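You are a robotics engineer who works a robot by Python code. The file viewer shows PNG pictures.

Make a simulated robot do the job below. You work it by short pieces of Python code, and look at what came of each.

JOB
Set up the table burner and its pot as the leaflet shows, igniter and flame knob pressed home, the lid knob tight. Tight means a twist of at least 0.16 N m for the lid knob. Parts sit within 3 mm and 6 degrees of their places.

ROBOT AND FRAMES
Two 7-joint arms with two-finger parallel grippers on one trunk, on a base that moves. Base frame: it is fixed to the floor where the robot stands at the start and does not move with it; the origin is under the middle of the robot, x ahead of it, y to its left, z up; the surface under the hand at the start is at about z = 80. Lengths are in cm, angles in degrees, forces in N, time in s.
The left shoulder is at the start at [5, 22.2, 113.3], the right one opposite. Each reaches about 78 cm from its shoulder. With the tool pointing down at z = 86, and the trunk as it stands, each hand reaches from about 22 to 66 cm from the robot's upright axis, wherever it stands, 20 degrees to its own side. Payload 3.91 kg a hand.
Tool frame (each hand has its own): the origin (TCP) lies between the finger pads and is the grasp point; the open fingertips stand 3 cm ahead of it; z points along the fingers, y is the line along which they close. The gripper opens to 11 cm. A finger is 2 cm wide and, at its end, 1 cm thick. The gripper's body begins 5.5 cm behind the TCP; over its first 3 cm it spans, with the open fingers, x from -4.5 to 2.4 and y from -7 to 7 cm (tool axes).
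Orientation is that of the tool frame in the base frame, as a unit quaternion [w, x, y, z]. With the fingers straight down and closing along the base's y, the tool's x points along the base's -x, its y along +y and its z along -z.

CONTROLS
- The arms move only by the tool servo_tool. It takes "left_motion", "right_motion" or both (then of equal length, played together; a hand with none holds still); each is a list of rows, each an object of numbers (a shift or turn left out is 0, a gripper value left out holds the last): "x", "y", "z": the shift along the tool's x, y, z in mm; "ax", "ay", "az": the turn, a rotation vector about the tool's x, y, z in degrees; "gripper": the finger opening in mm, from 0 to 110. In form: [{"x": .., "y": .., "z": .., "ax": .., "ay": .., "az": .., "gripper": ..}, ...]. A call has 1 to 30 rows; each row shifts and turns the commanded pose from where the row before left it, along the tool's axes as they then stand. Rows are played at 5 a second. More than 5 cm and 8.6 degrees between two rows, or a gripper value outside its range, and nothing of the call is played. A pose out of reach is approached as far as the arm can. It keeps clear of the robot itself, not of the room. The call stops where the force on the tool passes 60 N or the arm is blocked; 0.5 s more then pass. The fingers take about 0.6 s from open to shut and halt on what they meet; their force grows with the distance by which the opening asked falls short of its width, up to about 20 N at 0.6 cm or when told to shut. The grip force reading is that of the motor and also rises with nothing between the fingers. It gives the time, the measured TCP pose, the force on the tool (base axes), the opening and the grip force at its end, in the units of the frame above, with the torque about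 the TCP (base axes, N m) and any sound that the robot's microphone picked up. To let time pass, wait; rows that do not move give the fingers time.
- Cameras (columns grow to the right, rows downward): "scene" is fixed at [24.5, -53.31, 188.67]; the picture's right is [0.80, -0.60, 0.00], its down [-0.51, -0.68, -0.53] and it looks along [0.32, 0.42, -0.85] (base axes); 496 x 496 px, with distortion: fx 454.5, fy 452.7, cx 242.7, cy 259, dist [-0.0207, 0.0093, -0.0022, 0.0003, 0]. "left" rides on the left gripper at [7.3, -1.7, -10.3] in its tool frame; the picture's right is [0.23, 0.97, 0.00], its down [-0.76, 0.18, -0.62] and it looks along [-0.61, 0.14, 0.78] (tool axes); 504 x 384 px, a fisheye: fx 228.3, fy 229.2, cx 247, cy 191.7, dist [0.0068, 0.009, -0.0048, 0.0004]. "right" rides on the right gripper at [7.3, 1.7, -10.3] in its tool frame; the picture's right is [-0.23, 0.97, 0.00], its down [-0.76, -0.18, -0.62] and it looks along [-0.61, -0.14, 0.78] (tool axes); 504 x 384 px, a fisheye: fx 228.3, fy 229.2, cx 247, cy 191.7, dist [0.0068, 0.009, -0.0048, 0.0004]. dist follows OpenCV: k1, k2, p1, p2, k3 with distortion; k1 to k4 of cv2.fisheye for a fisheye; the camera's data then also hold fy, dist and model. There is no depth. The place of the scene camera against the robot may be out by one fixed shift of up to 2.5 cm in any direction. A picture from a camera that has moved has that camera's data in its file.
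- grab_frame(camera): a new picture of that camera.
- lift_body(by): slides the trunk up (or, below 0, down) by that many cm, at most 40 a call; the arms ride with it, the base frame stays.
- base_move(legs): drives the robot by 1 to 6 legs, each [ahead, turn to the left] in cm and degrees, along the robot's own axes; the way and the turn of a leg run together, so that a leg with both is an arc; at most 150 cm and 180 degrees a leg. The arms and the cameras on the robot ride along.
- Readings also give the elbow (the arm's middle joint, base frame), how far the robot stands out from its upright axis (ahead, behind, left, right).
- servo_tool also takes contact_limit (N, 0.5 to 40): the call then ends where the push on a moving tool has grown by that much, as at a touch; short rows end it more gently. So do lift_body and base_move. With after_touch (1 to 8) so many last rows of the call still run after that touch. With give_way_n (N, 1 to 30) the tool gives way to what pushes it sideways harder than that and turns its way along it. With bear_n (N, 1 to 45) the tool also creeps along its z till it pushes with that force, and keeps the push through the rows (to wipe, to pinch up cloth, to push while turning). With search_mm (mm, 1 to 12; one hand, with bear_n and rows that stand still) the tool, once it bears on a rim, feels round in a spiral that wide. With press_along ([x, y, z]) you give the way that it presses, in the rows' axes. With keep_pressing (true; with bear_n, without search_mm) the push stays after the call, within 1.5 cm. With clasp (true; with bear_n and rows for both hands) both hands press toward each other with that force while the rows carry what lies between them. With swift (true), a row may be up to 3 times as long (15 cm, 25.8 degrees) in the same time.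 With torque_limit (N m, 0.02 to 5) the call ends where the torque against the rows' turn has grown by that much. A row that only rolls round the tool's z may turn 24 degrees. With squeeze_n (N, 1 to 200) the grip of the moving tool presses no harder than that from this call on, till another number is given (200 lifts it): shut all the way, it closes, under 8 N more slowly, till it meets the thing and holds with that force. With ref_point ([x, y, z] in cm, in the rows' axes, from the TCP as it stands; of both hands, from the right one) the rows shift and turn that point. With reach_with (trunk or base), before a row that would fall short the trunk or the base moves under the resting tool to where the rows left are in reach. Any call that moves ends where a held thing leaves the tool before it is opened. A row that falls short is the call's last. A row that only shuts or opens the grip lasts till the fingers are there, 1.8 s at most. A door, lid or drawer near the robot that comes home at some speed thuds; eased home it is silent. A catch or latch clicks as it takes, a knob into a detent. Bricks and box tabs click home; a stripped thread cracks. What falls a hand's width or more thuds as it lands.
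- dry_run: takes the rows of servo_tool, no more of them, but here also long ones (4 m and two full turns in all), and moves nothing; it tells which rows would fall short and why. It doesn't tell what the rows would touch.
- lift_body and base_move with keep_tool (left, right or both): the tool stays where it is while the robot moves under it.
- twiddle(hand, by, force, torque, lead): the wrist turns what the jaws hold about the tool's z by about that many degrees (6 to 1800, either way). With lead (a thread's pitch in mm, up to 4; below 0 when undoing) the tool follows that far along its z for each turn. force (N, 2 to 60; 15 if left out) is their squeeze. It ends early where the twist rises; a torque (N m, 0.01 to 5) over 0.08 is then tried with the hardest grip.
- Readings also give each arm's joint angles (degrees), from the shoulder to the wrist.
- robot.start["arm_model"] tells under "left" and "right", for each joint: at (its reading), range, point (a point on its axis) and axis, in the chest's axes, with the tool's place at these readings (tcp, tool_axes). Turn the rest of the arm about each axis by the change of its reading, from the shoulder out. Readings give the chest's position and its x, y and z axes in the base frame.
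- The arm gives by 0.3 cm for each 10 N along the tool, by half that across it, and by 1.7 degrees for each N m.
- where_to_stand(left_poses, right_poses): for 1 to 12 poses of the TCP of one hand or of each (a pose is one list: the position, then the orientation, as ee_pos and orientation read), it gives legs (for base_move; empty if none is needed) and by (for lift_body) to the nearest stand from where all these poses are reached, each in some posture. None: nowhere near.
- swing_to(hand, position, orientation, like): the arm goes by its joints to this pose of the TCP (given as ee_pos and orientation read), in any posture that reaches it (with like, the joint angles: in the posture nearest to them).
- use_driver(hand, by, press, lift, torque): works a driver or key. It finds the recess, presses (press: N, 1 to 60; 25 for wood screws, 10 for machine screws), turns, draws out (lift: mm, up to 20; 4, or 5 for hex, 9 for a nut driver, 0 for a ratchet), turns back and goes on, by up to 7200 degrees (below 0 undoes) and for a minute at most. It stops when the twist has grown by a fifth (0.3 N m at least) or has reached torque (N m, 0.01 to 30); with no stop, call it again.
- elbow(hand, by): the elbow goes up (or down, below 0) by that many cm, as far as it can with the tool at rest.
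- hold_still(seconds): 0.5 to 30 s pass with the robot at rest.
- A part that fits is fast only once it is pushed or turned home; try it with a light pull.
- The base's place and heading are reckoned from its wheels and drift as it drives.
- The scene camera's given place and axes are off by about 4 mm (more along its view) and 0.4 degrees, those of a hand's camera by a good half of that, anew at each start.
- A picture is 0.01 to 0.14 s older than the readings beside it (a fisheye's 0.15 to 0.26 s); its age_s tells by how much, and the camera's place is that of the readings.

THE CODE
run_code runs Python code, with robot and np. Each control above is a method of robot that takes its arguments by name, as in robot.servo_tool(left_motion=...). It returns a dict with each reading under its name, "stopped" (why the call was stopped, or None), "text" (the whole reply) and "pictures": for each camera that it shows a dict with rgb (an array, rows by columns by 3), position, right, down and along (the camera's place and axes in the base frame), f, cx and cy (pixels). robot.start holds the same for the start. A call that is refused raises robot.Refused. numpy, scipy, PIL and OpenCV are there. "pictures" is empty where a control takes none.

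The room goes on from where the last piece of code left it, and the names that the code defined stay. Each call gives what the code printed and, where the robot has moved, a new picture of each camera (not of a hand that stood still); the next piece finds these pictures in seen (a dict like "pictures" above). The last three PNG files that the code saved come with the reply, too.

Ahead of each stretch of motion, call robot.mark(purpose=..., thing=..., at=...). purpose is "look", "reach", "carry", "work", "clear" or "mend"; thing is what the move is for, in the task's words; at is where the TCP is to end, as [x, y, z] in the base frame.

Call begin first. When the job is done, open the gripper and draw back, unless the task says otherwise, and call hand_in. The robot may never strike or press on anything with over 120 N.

Request:
begin()

```text
The code runs in /workdir/runs/start0.
time_s: 0.0
left_ee_pos: [26.84, 21.05, 115.61]
left_orientation: [0.002, -0.001, 1.0, -0.001]
left_contact_force: [0.7, -0.1, -0.2]
left_moment: [0.03, 0.03, 0.03]
left_finger_gap: 10.99
left_gripper_force: 0.1
left_joint angles: [-8.9, 130.1, 46.6, 125.2, 140.8, -89.7, 55.5]
left_elbow: [9.52, 44.1, 133.15]
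right_ee_pos: [40.32, 1.84, 106.29]
right_orientation: [0.0, 0.0, 1.0, 0.001]
right_contact_force: [0.3, 0.5, -0.8]
right_moment: [-0.02, 0.03, 0.05]
right_finger_gap: 10.98
right_gripper_force: 0.0
right_joint angles: [98.9, 10.1, -78.1, 89.7, -81.1, 103.4, -98.5]
right_elbow: [34.12, -25.66, 118.25]
trunk travel left (down, up): [-37.5, 10.7]
robot x, y, heading: [-0.25, 0.19, -0.1]
stands out: [44.8, 29.3, 51.1, 31.4]
chest position: [0.03, -0.12, 113.19]
chest axes: [[1.0, 0.0, 0.0], [0.0, 1.0, 0.0], [0.0, 0.0, 1.0]]
at 0 s; pictures: scene, right, left
```

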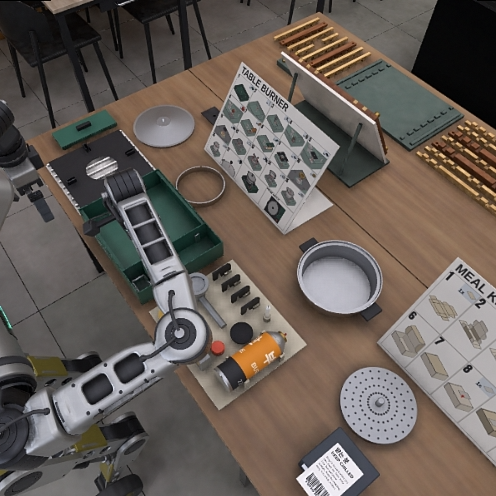

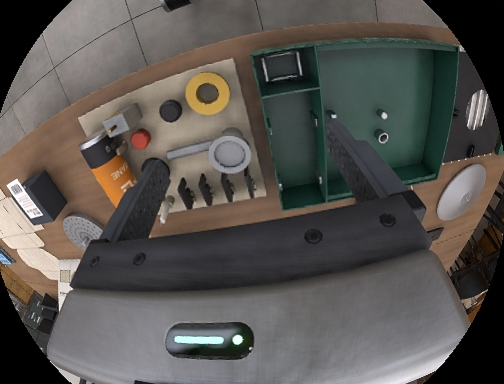

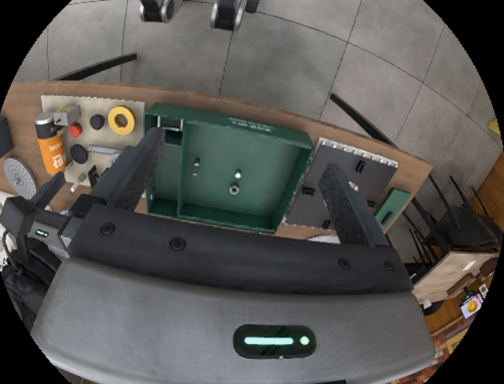

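```python
from PIL import Image
import cv2
print(robot.start.keys())
P=robot.start['pictures']
for k,v in P.items(): print(k,{a:(b if a!='rgb' else b.shape) for a,b in v.items()})
def crop(img,box,s,name):
    im=Image.fromarray(img).crop(box); im=im.resize((int(im.width*s),int(im.height*s)),Image.LANCZOS); im.save(name)
crop(P['scene']['rgb'],(190,50,350,240),6,'a.png')
crop(P['scene']['rgb'],(0,0,496,496),2.4,'b.png')
crop(P['right']['rgb'],(50,20,504,260),3,'c.png')
print(robot.start['arm_model'])
print(robot.start['text'])
```

```text
dict_keys(['stopped', 'text', 'time_s', 'left_ee_pos', 'left_orientation', 'left_contact_force', 'left_moment', 'left_finger_gap', 'left_gripper_force', 'left_joint angles', 'left_elbow', 'right_ee_pos', 'right_orientation', 'right_contact_force', 'right_moment', 'right_finger_gap', 'right_gripper_force', 'right_joint angles', 'right_elbow', 'trunk travel left (down, up)', 'robot x, y, heading', 'stands out', 'chest position', 'chest axes', 'pictures', 'arm_model'])
scene {'position': array([ 24.5 , -53.31, 188.67]), 'right': array([ 0.7993, -0.6009,  0.    ]), 'down': array([-0.5102, -0.6788, -0.5281]), 'along': array([ 0.3173,  0.4222, -0.8492]), 'f': 454.5, 'cx': 242.7, 'cy': 259.0, 'fy': 452.7, 'dist': array([-0.0207,  0.0093, -0.0022,  0.0003,  0.    ]), 'model': 'radial', 'age_s': 0.045, 'rgb': (496, 496, 3)}
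right {'position': array([ 33.  ,   3.58, 116.52]), 'right': array([ 0.2257,  0.9742, -0.0017]), 'down': array([ 0.7624, -0.1755,  0.6229]), 'along': array([ 0.6065, -0.1419, -0.7823]), 'f': 228.3, 'cx': 247.0, 'cy': 191.7, 'fy': 229.2, 'dist': array([ 0.0068,  0.009 , -0.0048,  0.0004]), 'model': 'fisheye', 'age_s': 0.187, 'rgb': (384, 504, 3)}
left {'position': array([ 19.65,  19.33, 125.88]), 'right': array([-2.288e-01,  9.735e-01, -3.000e-04]), 'down': array([0.7608, 0.1791, 0.6237]), 'along': array([ 0.6072,  0.1425, -0.7817]), 'f': 228.3, 'cx': 247.0, 'cy': 191.7, 'fy': 229.2, 'dist': array([ 0.0068,  0.009 , -0.0048,  0.0004]), 'model': 'fisheye', 'age_s': 0.19, 'rgb': (384, 504, 3)}
{'left': {'at': [-8.87, 130.09, 46.56, 125.18, 140.8, -89.68, 55.45], 'range': [[-66.0, 170.0], [-23.0, 147.0], [-147.0, 147.0], [2.0, 144.0], [-164.0, 164.0], [-115.0, 115.0], [-172.0, 172.0]], 'point': [[5.0, 15.78, 0.0], [5.0, 22.22, 0.0], [5.89, 29.05, 5.68], [9.49, 44.06, 19.82], [15.76, 37.18, 21.33], [26.89, 21.07, 21.24], [26.89, 21.06, 15.74]], 'axis': [[0.0, -1.0, 0.0], [0.988, 0.0, -0.1542], [-0.0993, -0.765, -0.6363], [0.6363, 0.4428, -0.6317], [-0.5681, 0.823, 0.0046], [-0.823, -0.5681, -0.0004], [-0.0009, 0.0005, 1.0]], 'slides': [False, False, False, False, False, False, False], 'tcp': [26.91, 21.06, 2.24], 'tool_axes': [[-1.0, -0.0012, -0.0009], [-0.0012, 1.0, -0.0005], [0.0009, -0.0005, -1.0]]}, 'right': {'at': [98.87, 10.1, -78.13, 89.66, -81.12, 103.37, -98.5], 'range': [[-66.0, 170.0], [-23.0, 147.0], [-147.0, 147.0], [2.0, 144.0], [-164.0, 164.0], [-115.0, 115.0], [-172.0, 172.0]], 'point': [[5.0, -15.78, 0.0], [5.0, -22.22, 0.0], [13.68, -23.79, 1.36], [34.22, -25.52, 4.98], [37.49, -17.01, 7.41], [40.3, 1.84, 11.92], [40.3, 1.83, 6.42]], 'axis': [[0.0, -1.0, 0.0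], [0.1543, 0.0, -0.988], [0.9727, -0.1754, 0.1519], [-0.1866, -0.2026, 0.9613], [0.1436, 0.9624, 0.2307], [-0.989, 0.1477, -0.0003], [0.0002, -0.0007, -1.0]], 'slides': [False, False, False, False, False, False, False], 'tcp': [40.31, 1.82, -7.08], 'tool_axes': [[-1.0, -0.0002, -0.0002], [-0.0002, 1.0, -0.0007], [0.0002, -0.0007, -1.0]]}}
time_s: 0.0
left_ee_pos: [26.84, 21.05, 115.61]
left_orientation: [0.002, -0.001, 1.0, -0.001]
left_contact_force: [0.7, -0.1, -0.2]
left_moment: [0.03, 0.03, 0.03]
left_finger_gap: 10.99
left_gripper_force: 0.1
left_joint angles: [-8.9, 130.1, 46.6, 125.2, 140.8, -89.7, 55.5]
left_elbow: [9.52, 44.1, 133.15]
right_ee_pos: [40.32, 1.84, 106.29]
right_orientation: [0.0, 0.0, 1.0, 0.001]
right_contact_force: [0.3, 0.5, -0.8]
right_moment: [-0.02, 0.03, 0.05]
right_finger_gap: 10.98
right_gripper_force: 0.0
right_joint angles: [98.9, 10.1, -78.1, 89.7, -81.1, 103.4, -98.5]
right_elbow: [34.12, -25.66, 118.25]
trunk travel left (down, up): [-37.5, 10.7]
robot x, y, heading: [-0.25, 0.19, -0.1]
stands out: [44.8, 29.3, 51.1, 31.4]
chest position: [0.03, -0.12, 113.19]
chest axes: [[1.0, 0.0, 0.0], [0.0, 1.0, 0.0], [0.0, 0.0, 1.0]]
at 0 s; pictures: a.png, b.png, c.png
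```

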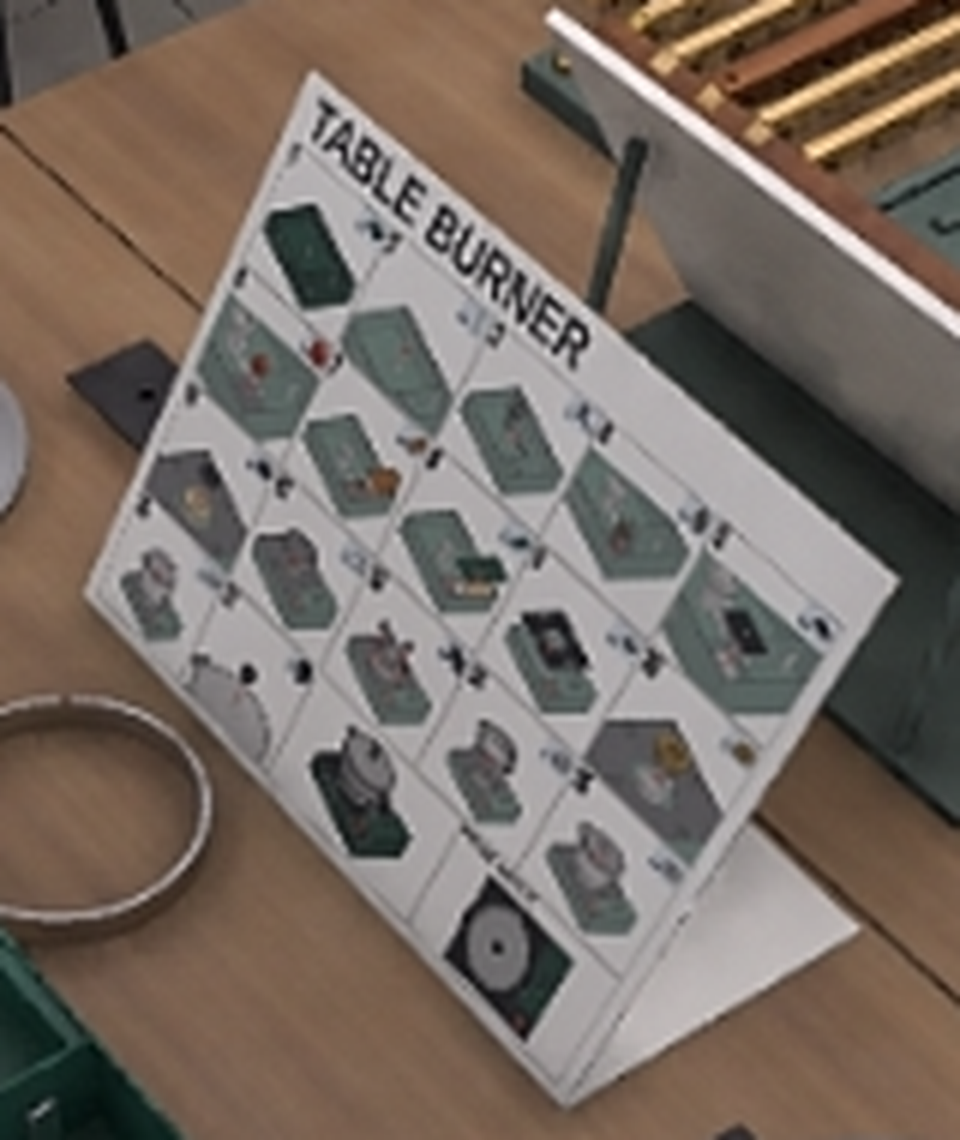

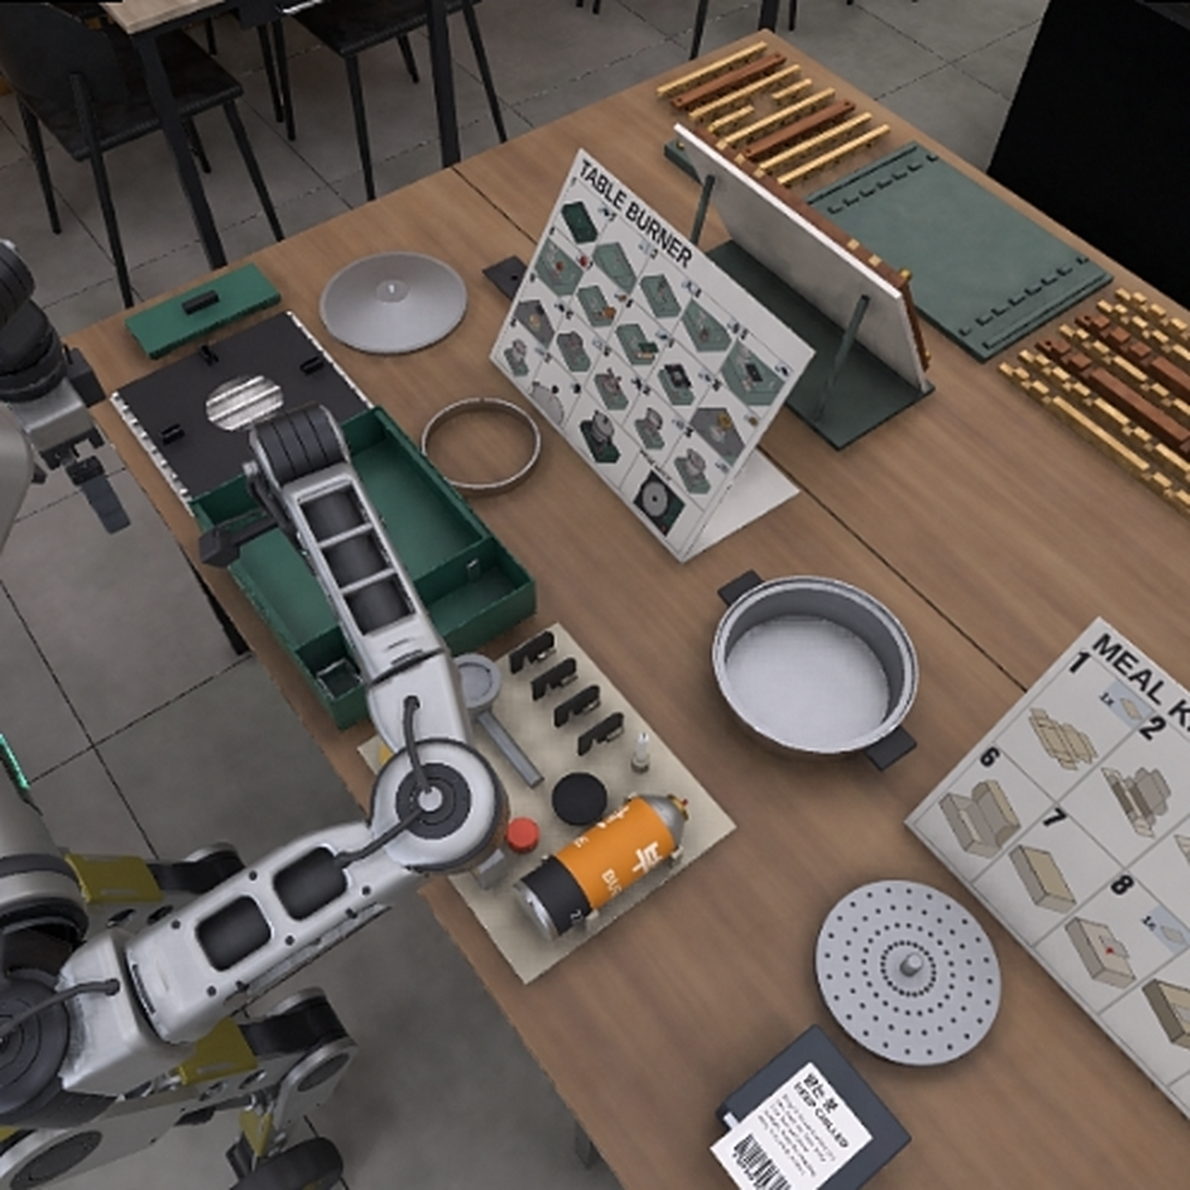

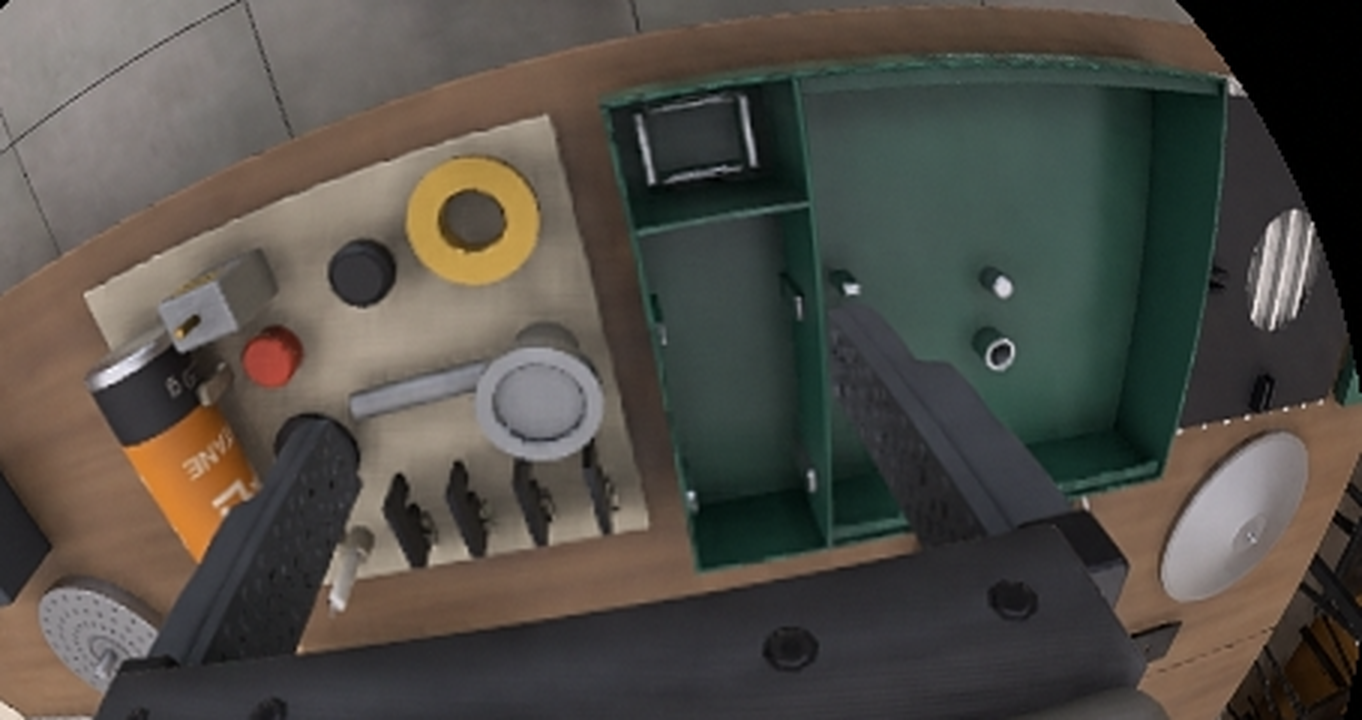

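```python
from scipy.spatial.transform import Rotation as Rot
import time
def Rcam(c): return np.stack([c['right'],c['down'],c['along']],1)
def Kmat(c): return np.array([[c['f'],0,c['cx']],[0,c['fy'],c['cy']],[0,0,1.]])
def ray(c,uv):
    uv=np.array(uv,float).reshape(-1,1,2)
    if c['model']=='fisheye':
        x=(uv[:,0,0]-c['cx'])/c['f']; y=(uv[:,0,1]-c['cy'])/c['fy']
        td=np.hypot(x,y); th=td.copy(); k=c['dist']
        for _ in range(20):
            th=td/(1+k[0]*th**2+k[1]*th**4+k[2]*th**6+k[3]*th**8)
        s=np.sin(th)/np.maximum(td,1e-9)
        d=np.stack([x*s,y*s,np.cos(th)],1)
    else:
        n=cv2.undistortPoints(uv,Kmat(c),c['dist'])[:,0]
        d=np.c_[n,np.ones(len(n))]; d/=np.linalg.norm(d,axis=1)[:,None]
    return d@Rcam(c).T
def proj(c,X):
    X=np.array(X,float); sh=X.shape[:-1]; X=X.reshape(-1,3)
    p=(X-c['position'])@Rcam(c); k=c['dist']
    if c['model']=='fisheye':
        r=np.hypot(p[:,0],p[:,1]); th=np.arctan2(r,p[:,2])
        td=th*(1+k[0]*th**2+k[1]*th**4+k[2]*th**6+k[3]*th**8)
        x=p[:,0]/np.maximum(r,1e-9)*td; y=p[:,1]/np.maximum(r,1e-9)*td
    else:
        a=p[:,0]/p[:,2]; b=p[:,1]/p[:,2]; r2=a*a+b*b
        f=1+k[0]*r2+k[1]*r2**2+k[4]*r2**3
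        x=a*f+2*k[2]*a*b+k[3]*(r2+2*a*a); y=b*f+k[2]*(r2+2*b*b)+2*k[3]*a*b
    return np.stack([c['f']*x+c['cx'],c['fy']*y+c['cy']],1).reshape(sh+(2,))
def onz(c,uv,z):
    d=ray(c,uv); t=(z-c['position'][2])/d[:,2]
    return (c['position']+d*t[:,None]).squeeze()
def tri(*obs):
    A=np.zeros((3,3)); b=np.zeros(3); L=[]
    for c,uv in obs:
        d=ray(c,uv)[0]; M=np.eye(3)-np.outer(d,d); A+=M; b+=M@c['position']; L.append((M,c['position']))
    X=np.linalg.solve(A,b)
    return X.round(2),[round(float(np.linalg.norm(M@(X-p))),2) for M,p in L]
def grab(cam,n=6):
    fs=[robot.grab_frame(camera=cam)['pictures'][cam] for _ in range(n)]
    c=dict(fs[-1]); c['rgb']=np.mean([f['rgb'].astype(float) for f in fs],0).round().astype(np.uint8); return c
def warp(c,O,U,V,w,h):
    j,i=np.meshgrid(np.arange(w),np.arange(h))
    X=np.array(O)+j[...,None]*np.array(U)+i[...,None]*np.array(V)
    uv=proj(c,X).astype(np.float32)
    return cv2.remap(c['rgb'],uv[...,0],uv[...,1],cv2.INTER_CUBIC)
def top(c,z,x0,x1,y0,y1,s=20,name=None,grid=1,gain=1.0):
    # picture: up = +x, left = +y
    w=int((y1-y0)*s); h=int((x1-x0)*s)
    im=warp(c,[x1,y1,z],[0,-1/s,0],[-1/s,0,0],w,h)
    if gain!=1: im=(255*(im/255.)**(1/gain)).astype(np.uint8)
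    im=np.ascontiguousarray(im)
    if grid:
        ov=im.copy()
        for x in np.arange(np.ceil(x0/grid)*grid,x1,grid):
            r=int(round((x1-x)*s)); cv2.line(ov,(0,r),(w,r),(0,255,255),1); cv2.putText(im,'%g'%x,(2,r-2),0,0.4,(255,255,0),1); cv2.putText(ov,'%g'%x,(2,r-2),0,0.4,(255,255,0),1)
        for y in np.arange(np.ceil(y0/grid)*grid,y1,grid):
            q=int(round((y1-y)*s)); cv2.line(ov,(q,0),(q,h),(0,255,255),1); cv2.putText(im,'%g'%y,(q+2,12),0,0.4,(255,255,0),1); cv2.putText(ov,'%g'%y,(q+2,12),0,0.4,(255,255,0),1)
        im=cv2.addWeighted(im,0.8,ov,0.2,0)
    if name: Image.fromarray(im).save(name)
    return im
S0=grab('scene',12); R0=grab('right',8); L0=grab('left',8)
top(S0,80,15,100,-65,70,9,'a.png',5)
src=np.float32([[190+313/6,50+70/6],[190+900/6,50+580/6],[190+567/6,50+1108/6],[190+85/6,50+595/6]])-0.5
H=cv2.getPerspectiveTransform(src,np.float32([[0,0],[1200,0],[1200,900],[0,900]]))
Image.fromarray(cv2.warpPerspective(S0['rgb'],H,(1200,900),flags=cv2.INTER_LANCZOS4)).save('b.png')
print(onz(S0,src[2:],80))
top(R0,80,20,70,-35,45,15,'c.png',5)
```

```text
[[79.86503185  0.32238532 80.        ]
 [80.74523746 43.09844284 80.        ]]
at 0 s; pictures: a.png, b.png, c.png
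```

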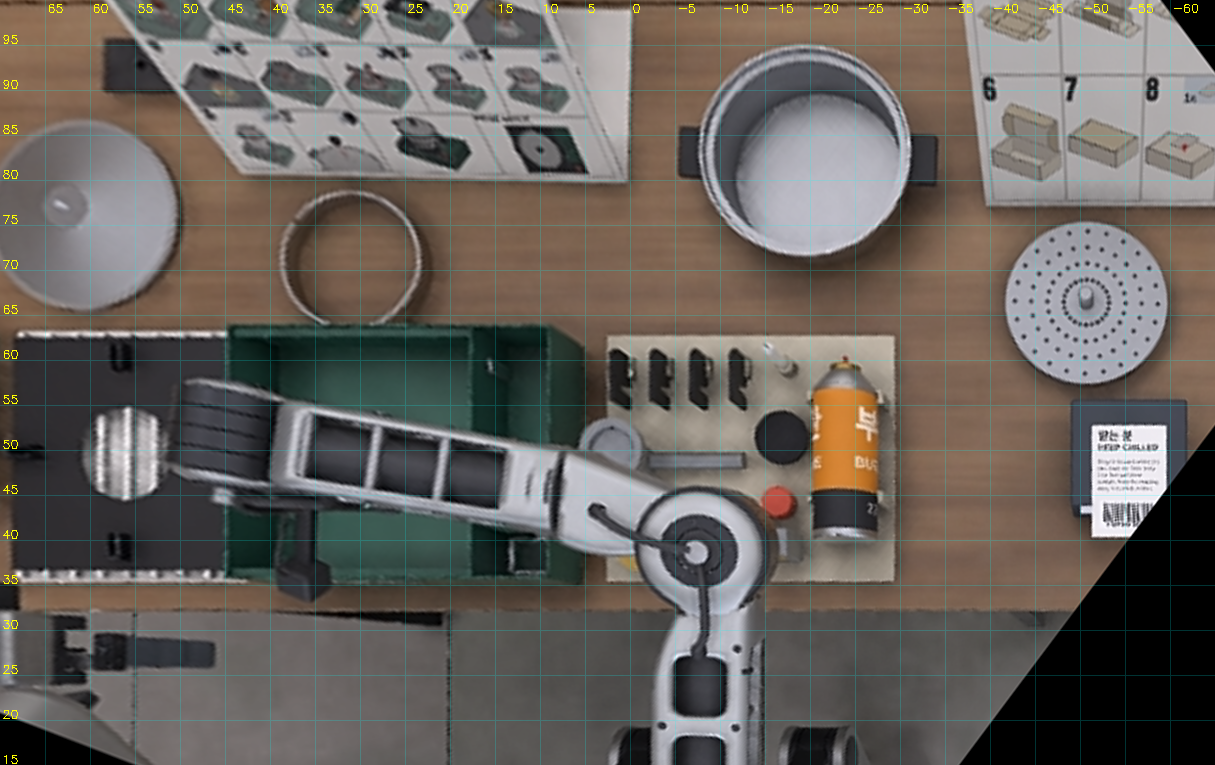

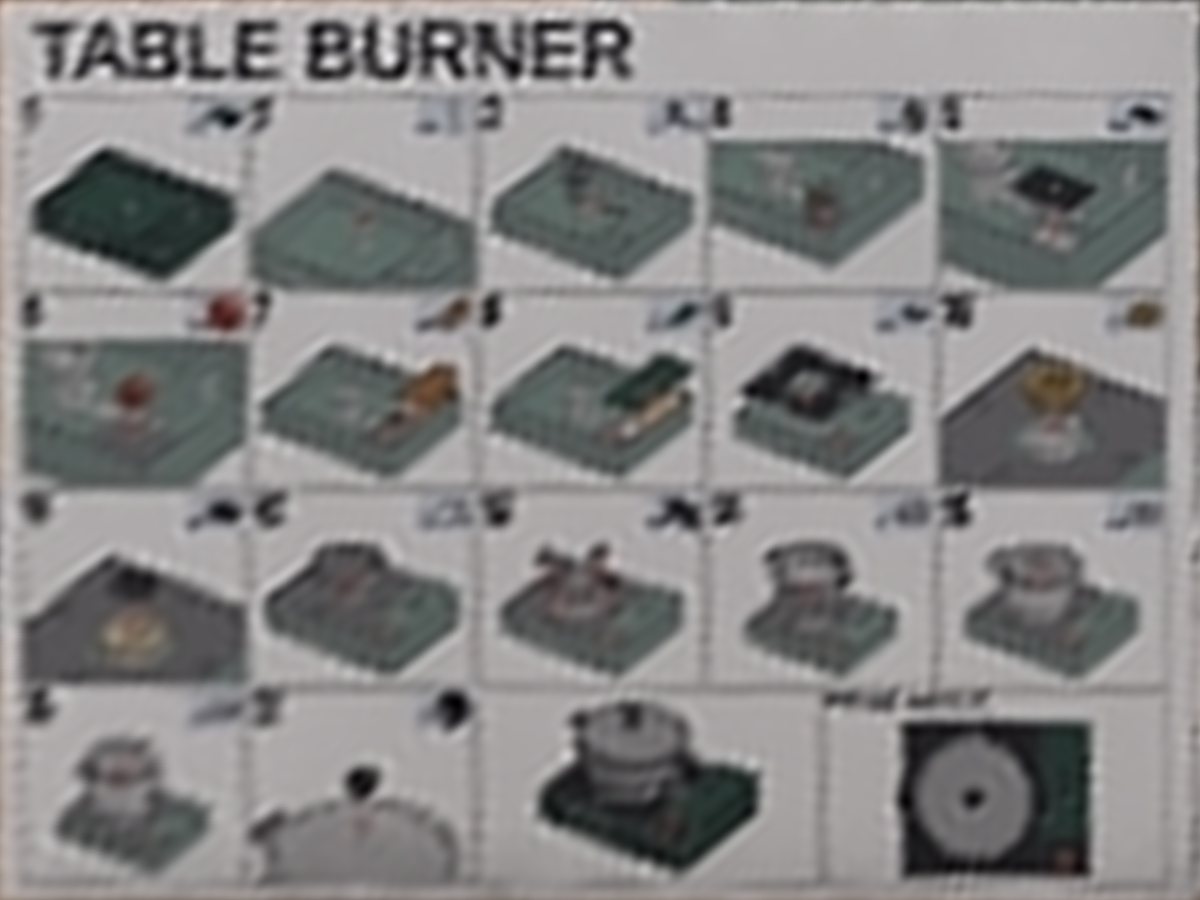

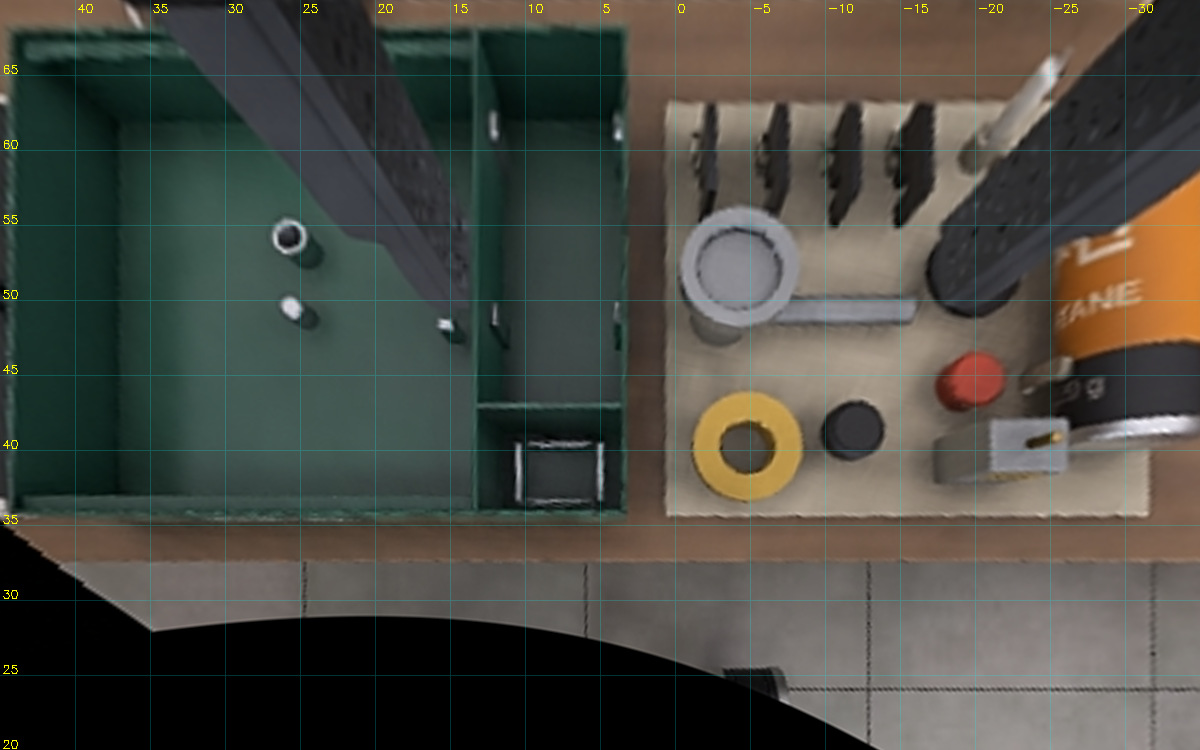

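```python
def zoom(c,box,s,name,gain=1.0,step=10,pts=None):
    im=c['rgb'] if isinstance(c,dict) else c
    x0,y0,x1,y1=box
    w=int((x1-x0)*s);h=int((y1-y0)*s)
    j,i=np.meshgrid(np.arange(w),np.arange(h))
    o=cv2.remap(im,(x0+j/s).astype(np.float32),(y0+i/s).astype(np.float32),cv2.INTER_LANCZOS4)
    if gain!=1: o=(255*(o/255.)**(1/gain)).astype(np.uint8)
    o=np.ascontiguousarray(o)
    if step:
        for x in range(int(np.ceil(x0/step)*step),int(x1),step):
            q=int((x-x0)*s); cv2.line(o,(q,0),(q,6),(255,255,0),1); cv2.putText(o,str(x),(q+2,16),0,0.38,(255,255,0),1)
        for y in range(int(np.ceil(y0/step)*step),int(y1),step):
            r=int((y-y0)*s); cv2.line(o,(0,r),(6,r),(255,255,0),1); cv2.putText(o,str(y),(8,r+4),0,0.38,(255,255,0),1)
    if pts is not None:
        for p in np.array(pts).reshape(-1,2):
            cv2.circle(o,(int(round((p[0]-x0)*s)),int(round((p[1]-y0)*s))),2,(255,0,255),-1)
    if name: Image.fromarray(o).save(name)
    return o
zoom(S0,(170,250,320,415),7,'a.png',1.3)
zoom(R0,(70,50,290,235),6,'b.png',1.4)
zoom(L0,(130,90,430,260),4.5,'c.png',1.4)
```

```text
at 0 s; pictures: a.png, b.png, c.png
```

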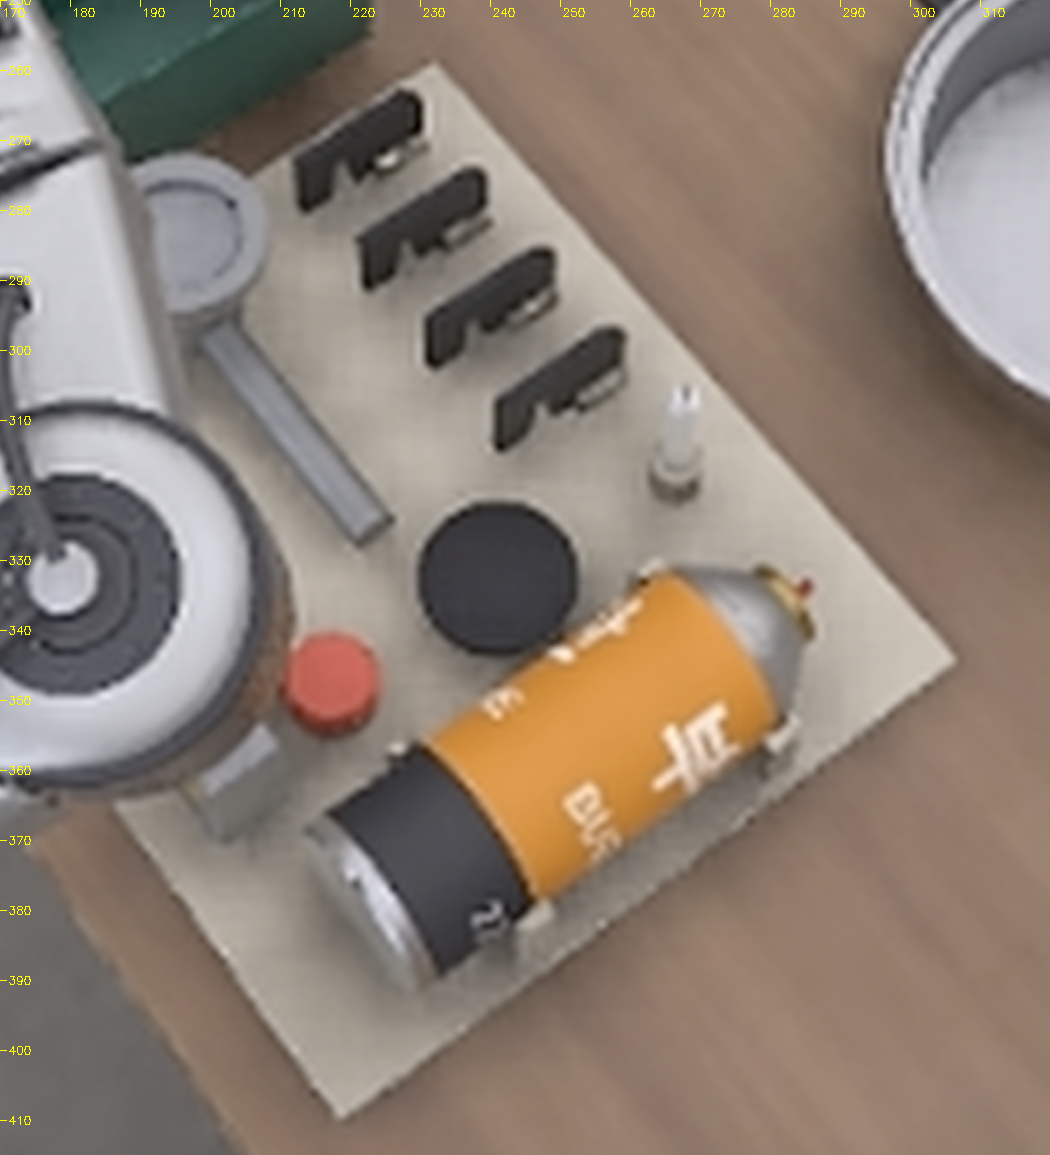

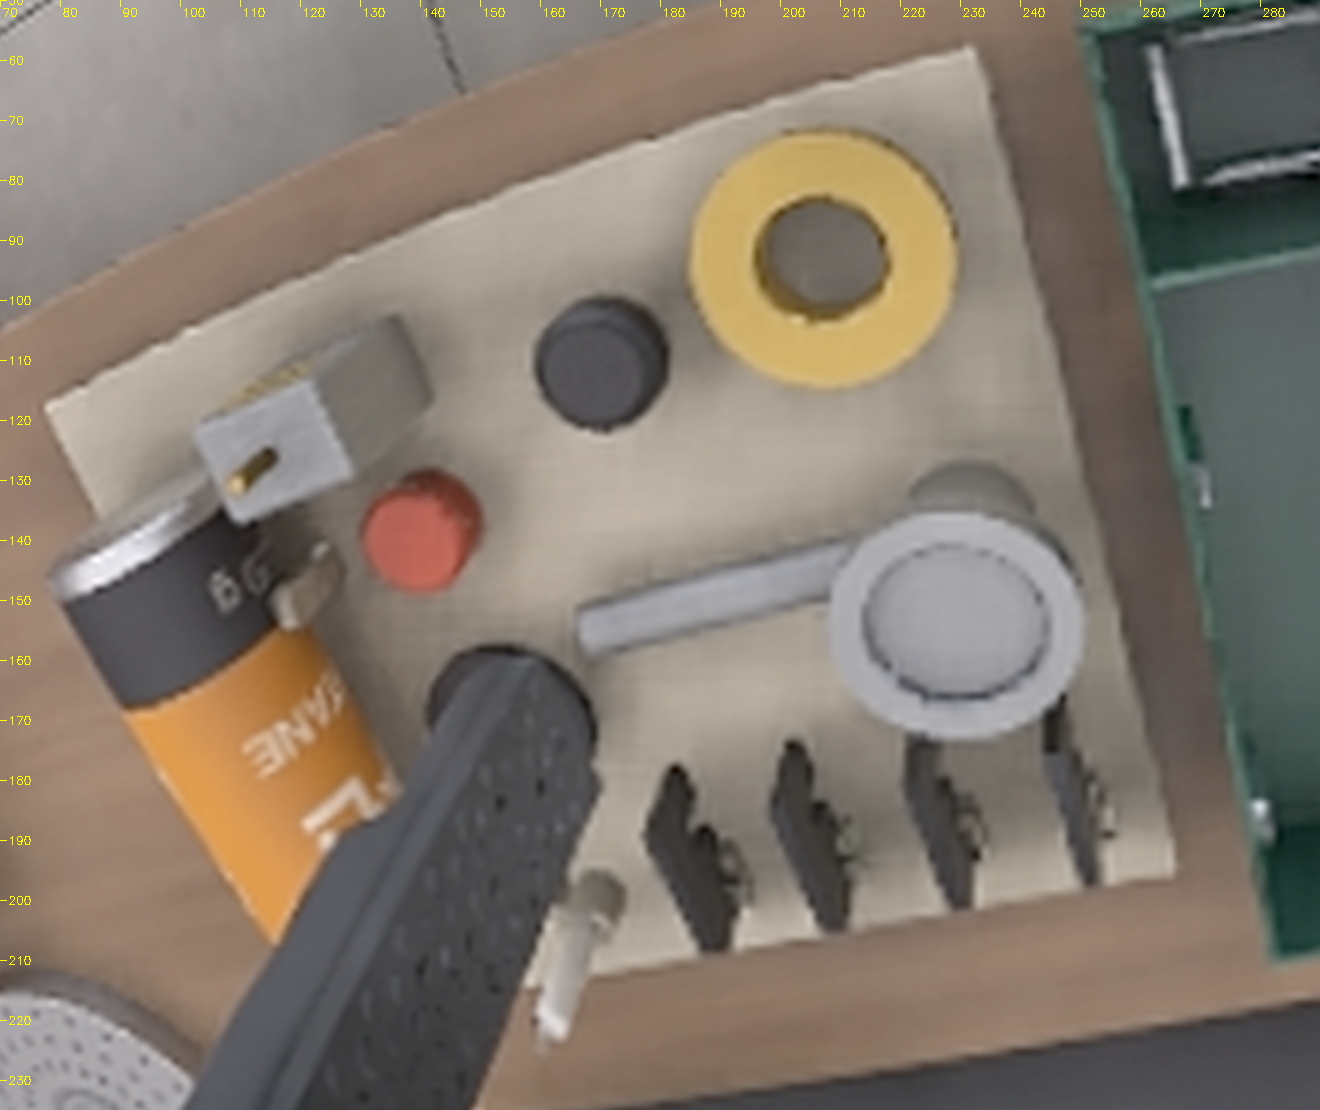

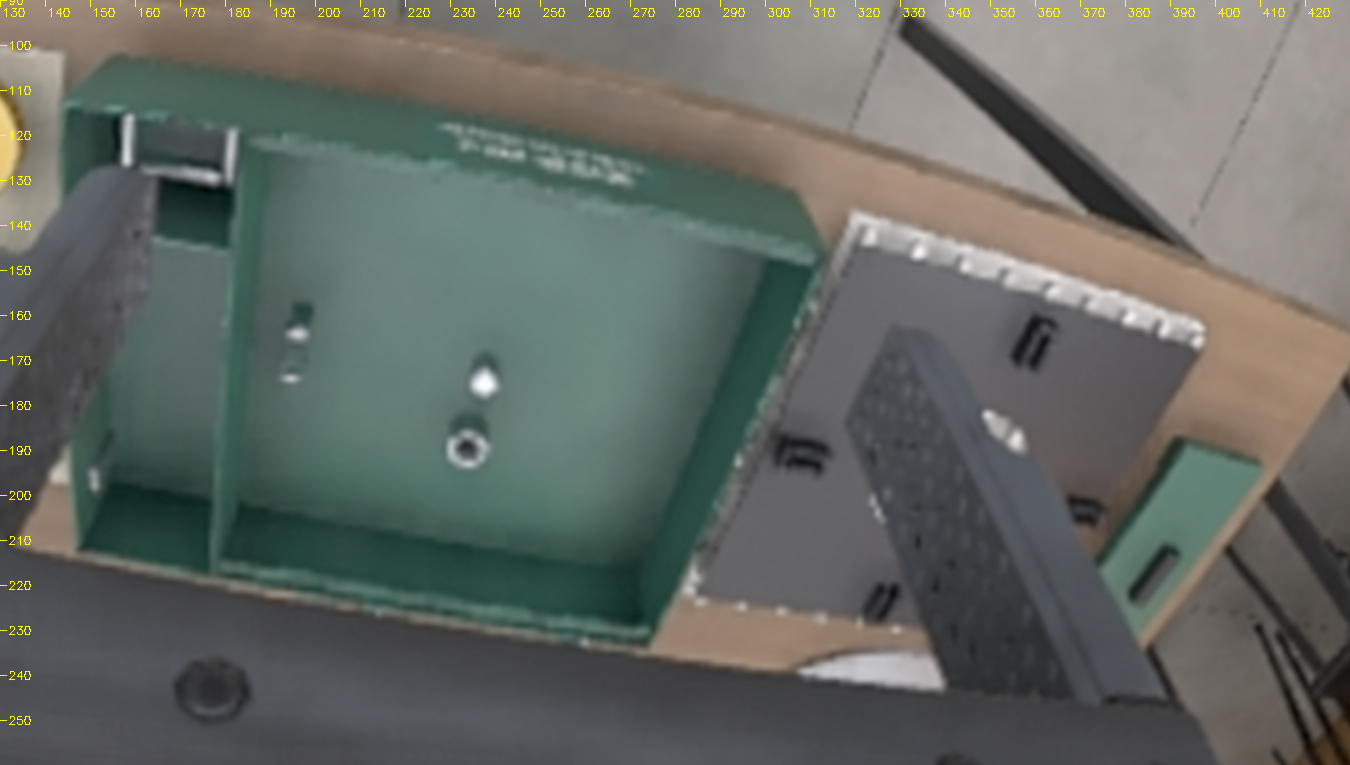

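```python
zoom(R0,(245,25,470,220),5.5,'a.png',1.5)
zoom(S0,(30,90,240,310),5,'b.png',1.4)
zoom(L0,(0,0,504,200),2.6,'c.png',1.5,step=20)
print('pin',tri((R0,(384,115.5)),(L0,(237.5,175))))
print('sock',tri((R0,(383,137.3)),(L0,(234,189.5))))
print('fork',tri((R0,(333.7,116)),(L0,(196,164))))
print('corner FR',tri((R0,(250.5,54.5)),(L0,(144.5,113))))
print('corner BR',tri((R0,(282,210)),(L0,(147.5,212))))
print('corner BL',tri((R0,(437,179)),(L0,(274,233))))
print('corner FL',tri((R0,(458.5,46)),(L0,(312,148))))
def q2R(q): return Rot.from_quat([q[1],q[2],q[3],q[0]])
def R2q(R): q=R.as_quat(); return [float(q[3]),float(q[0]),float(q[1]),float(q[2])]
DOWN=q2R([0,0,1,0])
def ori(yaw=0,tilt=0,roll=0):
    # yaw about base z; tilt: fingers lean forward (toward yawed +x); roll about yawed x
    return Rot.from_euler('z',yaw,degrees=True)*Rot.from_euler('y',-tilt,degrees=True)*Rot.from_euler('x',roll,degrees=True)*DOWN
def pose(p,R): return [float(a) for a in p]+R2q(R)
for nm,l,r in [('ign',None,[pose([58.5,-19,88],ori()),pose([52,24,90],ori())]),('panel',[pose([92.5,52,83],ori())],None),('panel30',[pose([92.5,52,83],ori(0,30))],None),('pot',None,[pose([81,-20,90],ori())]),('lid',[pose([75,57,85],ori())],None)]:
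    kw={}
    if l: kw['left_poses']=l
    if r: kw['right_poses']=r
    print(nm,robot.where_to_stand(**kw)['text'])
```

```text
pin (array([48.34, 23.82, 83.2 ]), [0.23, 0.23])
sock (array([52.48, 23.85, 83.31]), [0.24, 0.24])
fork (array([47.04, 14.26, 83.86]), [0.26, 0.26])
corner FR (array([35.45,  3.64, 87.75]), [0.32, 0.32])
corner BR (array([61.83,  3.42, 86.81]), [0.23, 0.23])
corner BL (array([60.9 , 36.1 , 87.53]), [0.03, 0.03])
corner FL (array([35.47, 35.56, 88.21]), [0.35, 0.35])
ign legs: [[0.0, 45.0], [21.21, 0.0], [0.0, -45.0]]
by: 0.0
panel legs: [[0.0, 55.3], [118.59, 0.0], [0.0, -145.3]]
by: 0.0
panel30 legs: [[0.0, 71.6], [47.43, 0.0], [0.0, -161.6]]
by: -10.0
pot legs: [[15.0, 0.0], [0.0, 30.0]]
by: 0.0
lid legs: [[0.0, 63.4], [33.54, 0.0], [0.0, -93.4]]
by: 0.0
at 0 s; pictures: scene, a.png, b.png, c.png
```

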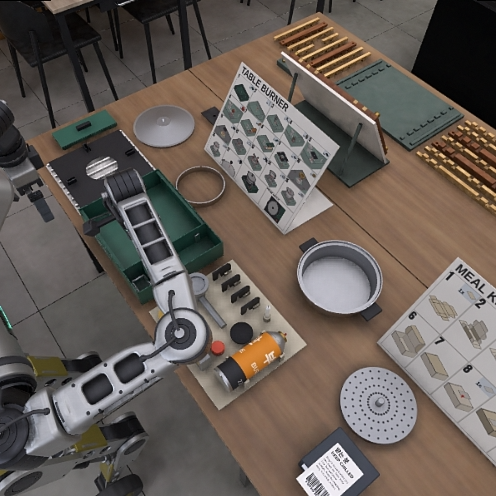

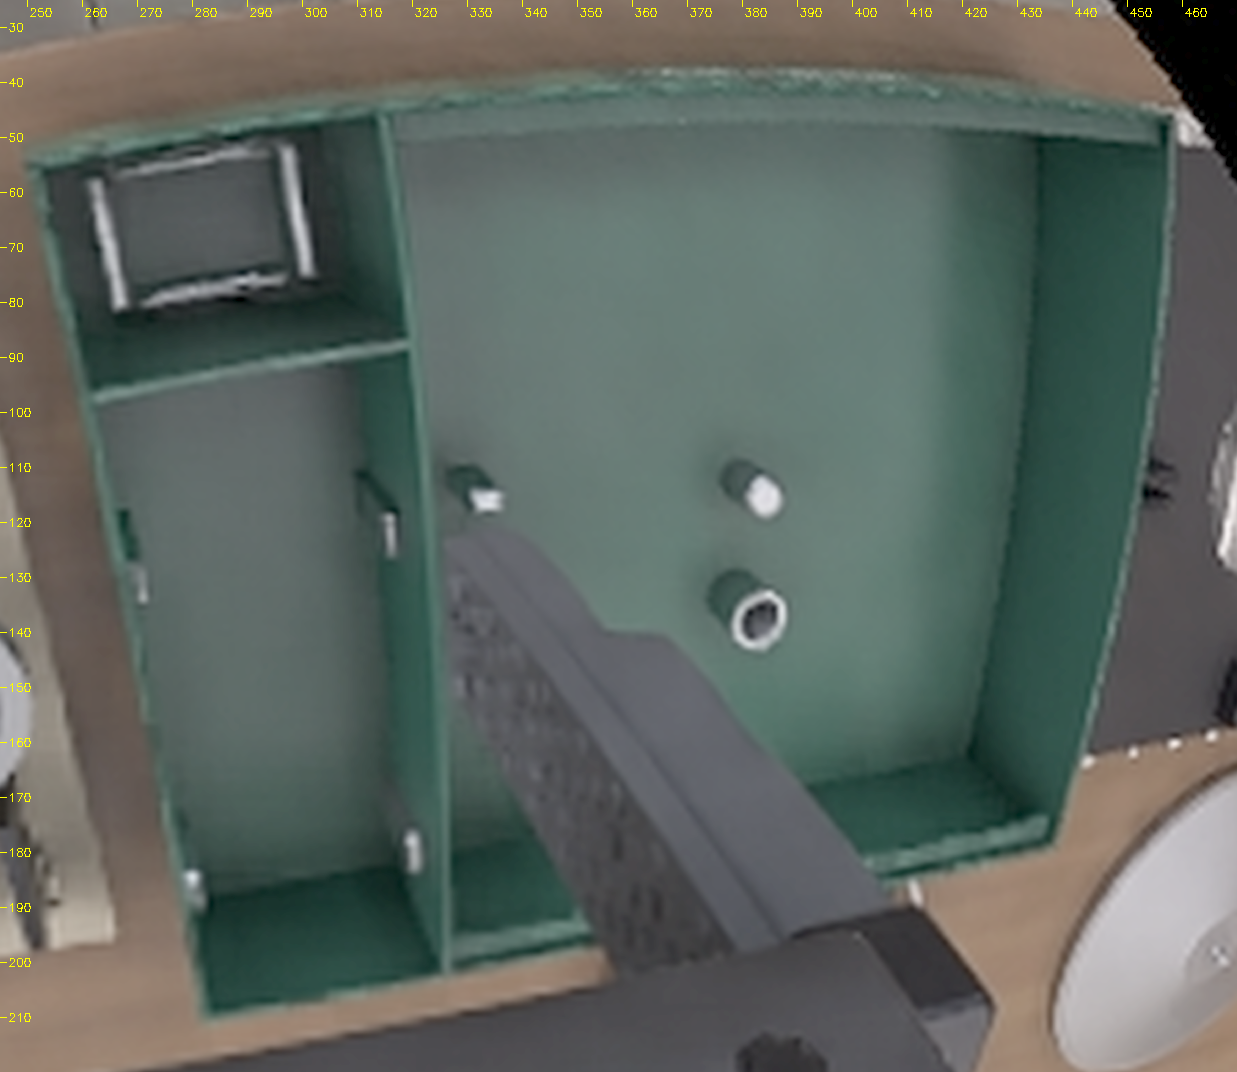

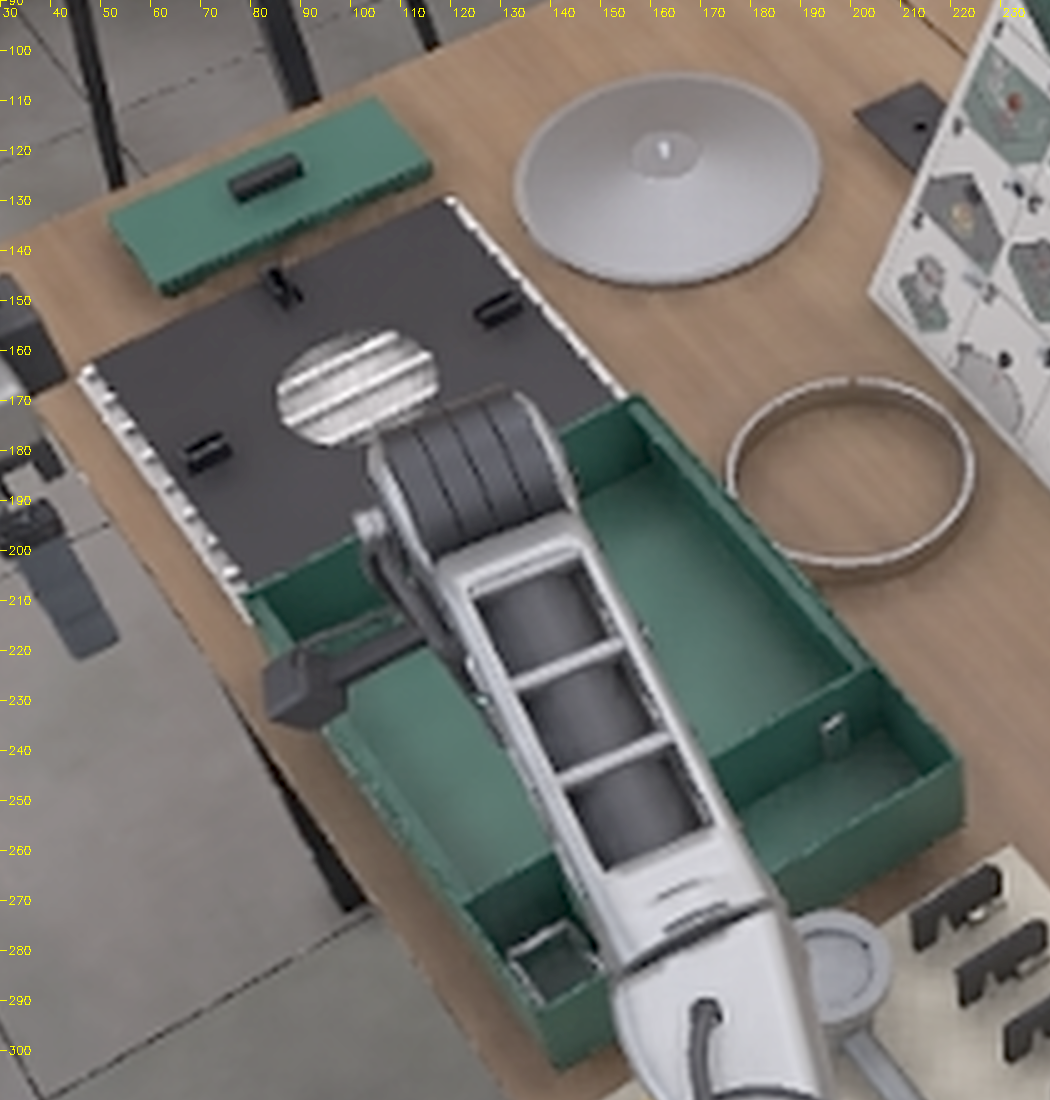

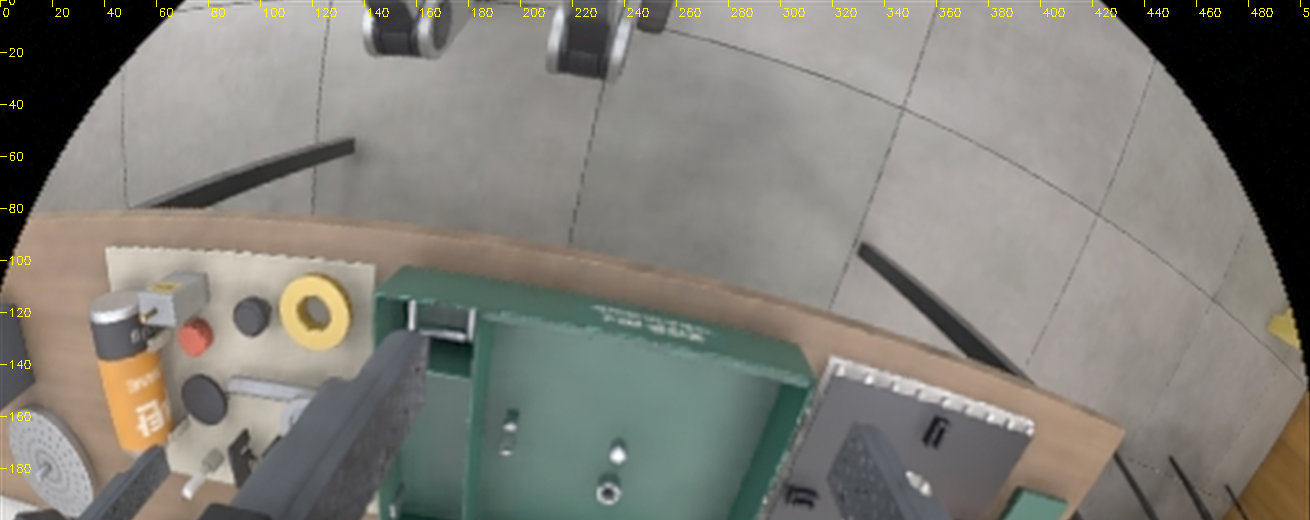

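```python
zoom(S0,(0,290,220,496),5,'a.png',1.4)
print('legs',onz(L0,[(135,57),(331,94)],0))
print('table corner',onz(L0,[(432,165)],80),onz(S0,[(29,142),(319,12)],80))
print('wheels',onz(L0,[(155,21),(225,29)],15))
top(S0,80,25,110,20,100,12,'b.png',5,1.3)
for nm,l,r in [('panel15',[pose([92.5,52,83],ori(0,15))],None),('panel20',[pose([92.5,52,83],ori(10,20))],None),
   ('mid',[pose([50,76,88],ori()),pose([75,57,88],ori()),pose([70,28,85],ori())],[pose([58.5,-19,88],ori()),pose([52,24,90],ori()),pose([39.5,-19,88],ori()),pose([38,7,90],ori())]),
   ('pot2',[pose([81,-7,90],ori(0,20))],[pose([81,-33,90],ori(0,20))])]:
    kw={}
    if l: kw['left_poses']=l
    if r: kw['right_poses']=r
    print(nm,robot.where_to_stand(**kw)['text'])
```

```text
legs [[ 3.90459514e+01 -3.99212867e+01  0.00000000e+00]
 [ 3.72580369e+01  7.26935820e+01 -1.42108547e-14]]
table corner [32.93255873 78.71916412 80.        ] [[ 35.46278379  81.18995961  80.        ]
 [166.18166744  80.88323197  80.        ]]
wheels [[ 18.19898314 -24.46246052  15.        ]
 [ 18.15718244   8.87690914  15.        ]]
panel15 legs: [[0.0, 71.6], [47.43, 0.0], [0.0, -161.6]]
by: -10.0
panel20 legs: [[0.0, 71.6], [47.43, 0.0], [0.0, -161.6]]
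by: -10.0
mid legs: [[0.0, 56.3], [27.04, 0.0], [0.0, -71.3]]
by: -10.0
pot2 legs: None
by: None
at 0 s; pictures: scene, a.png, b.png
```

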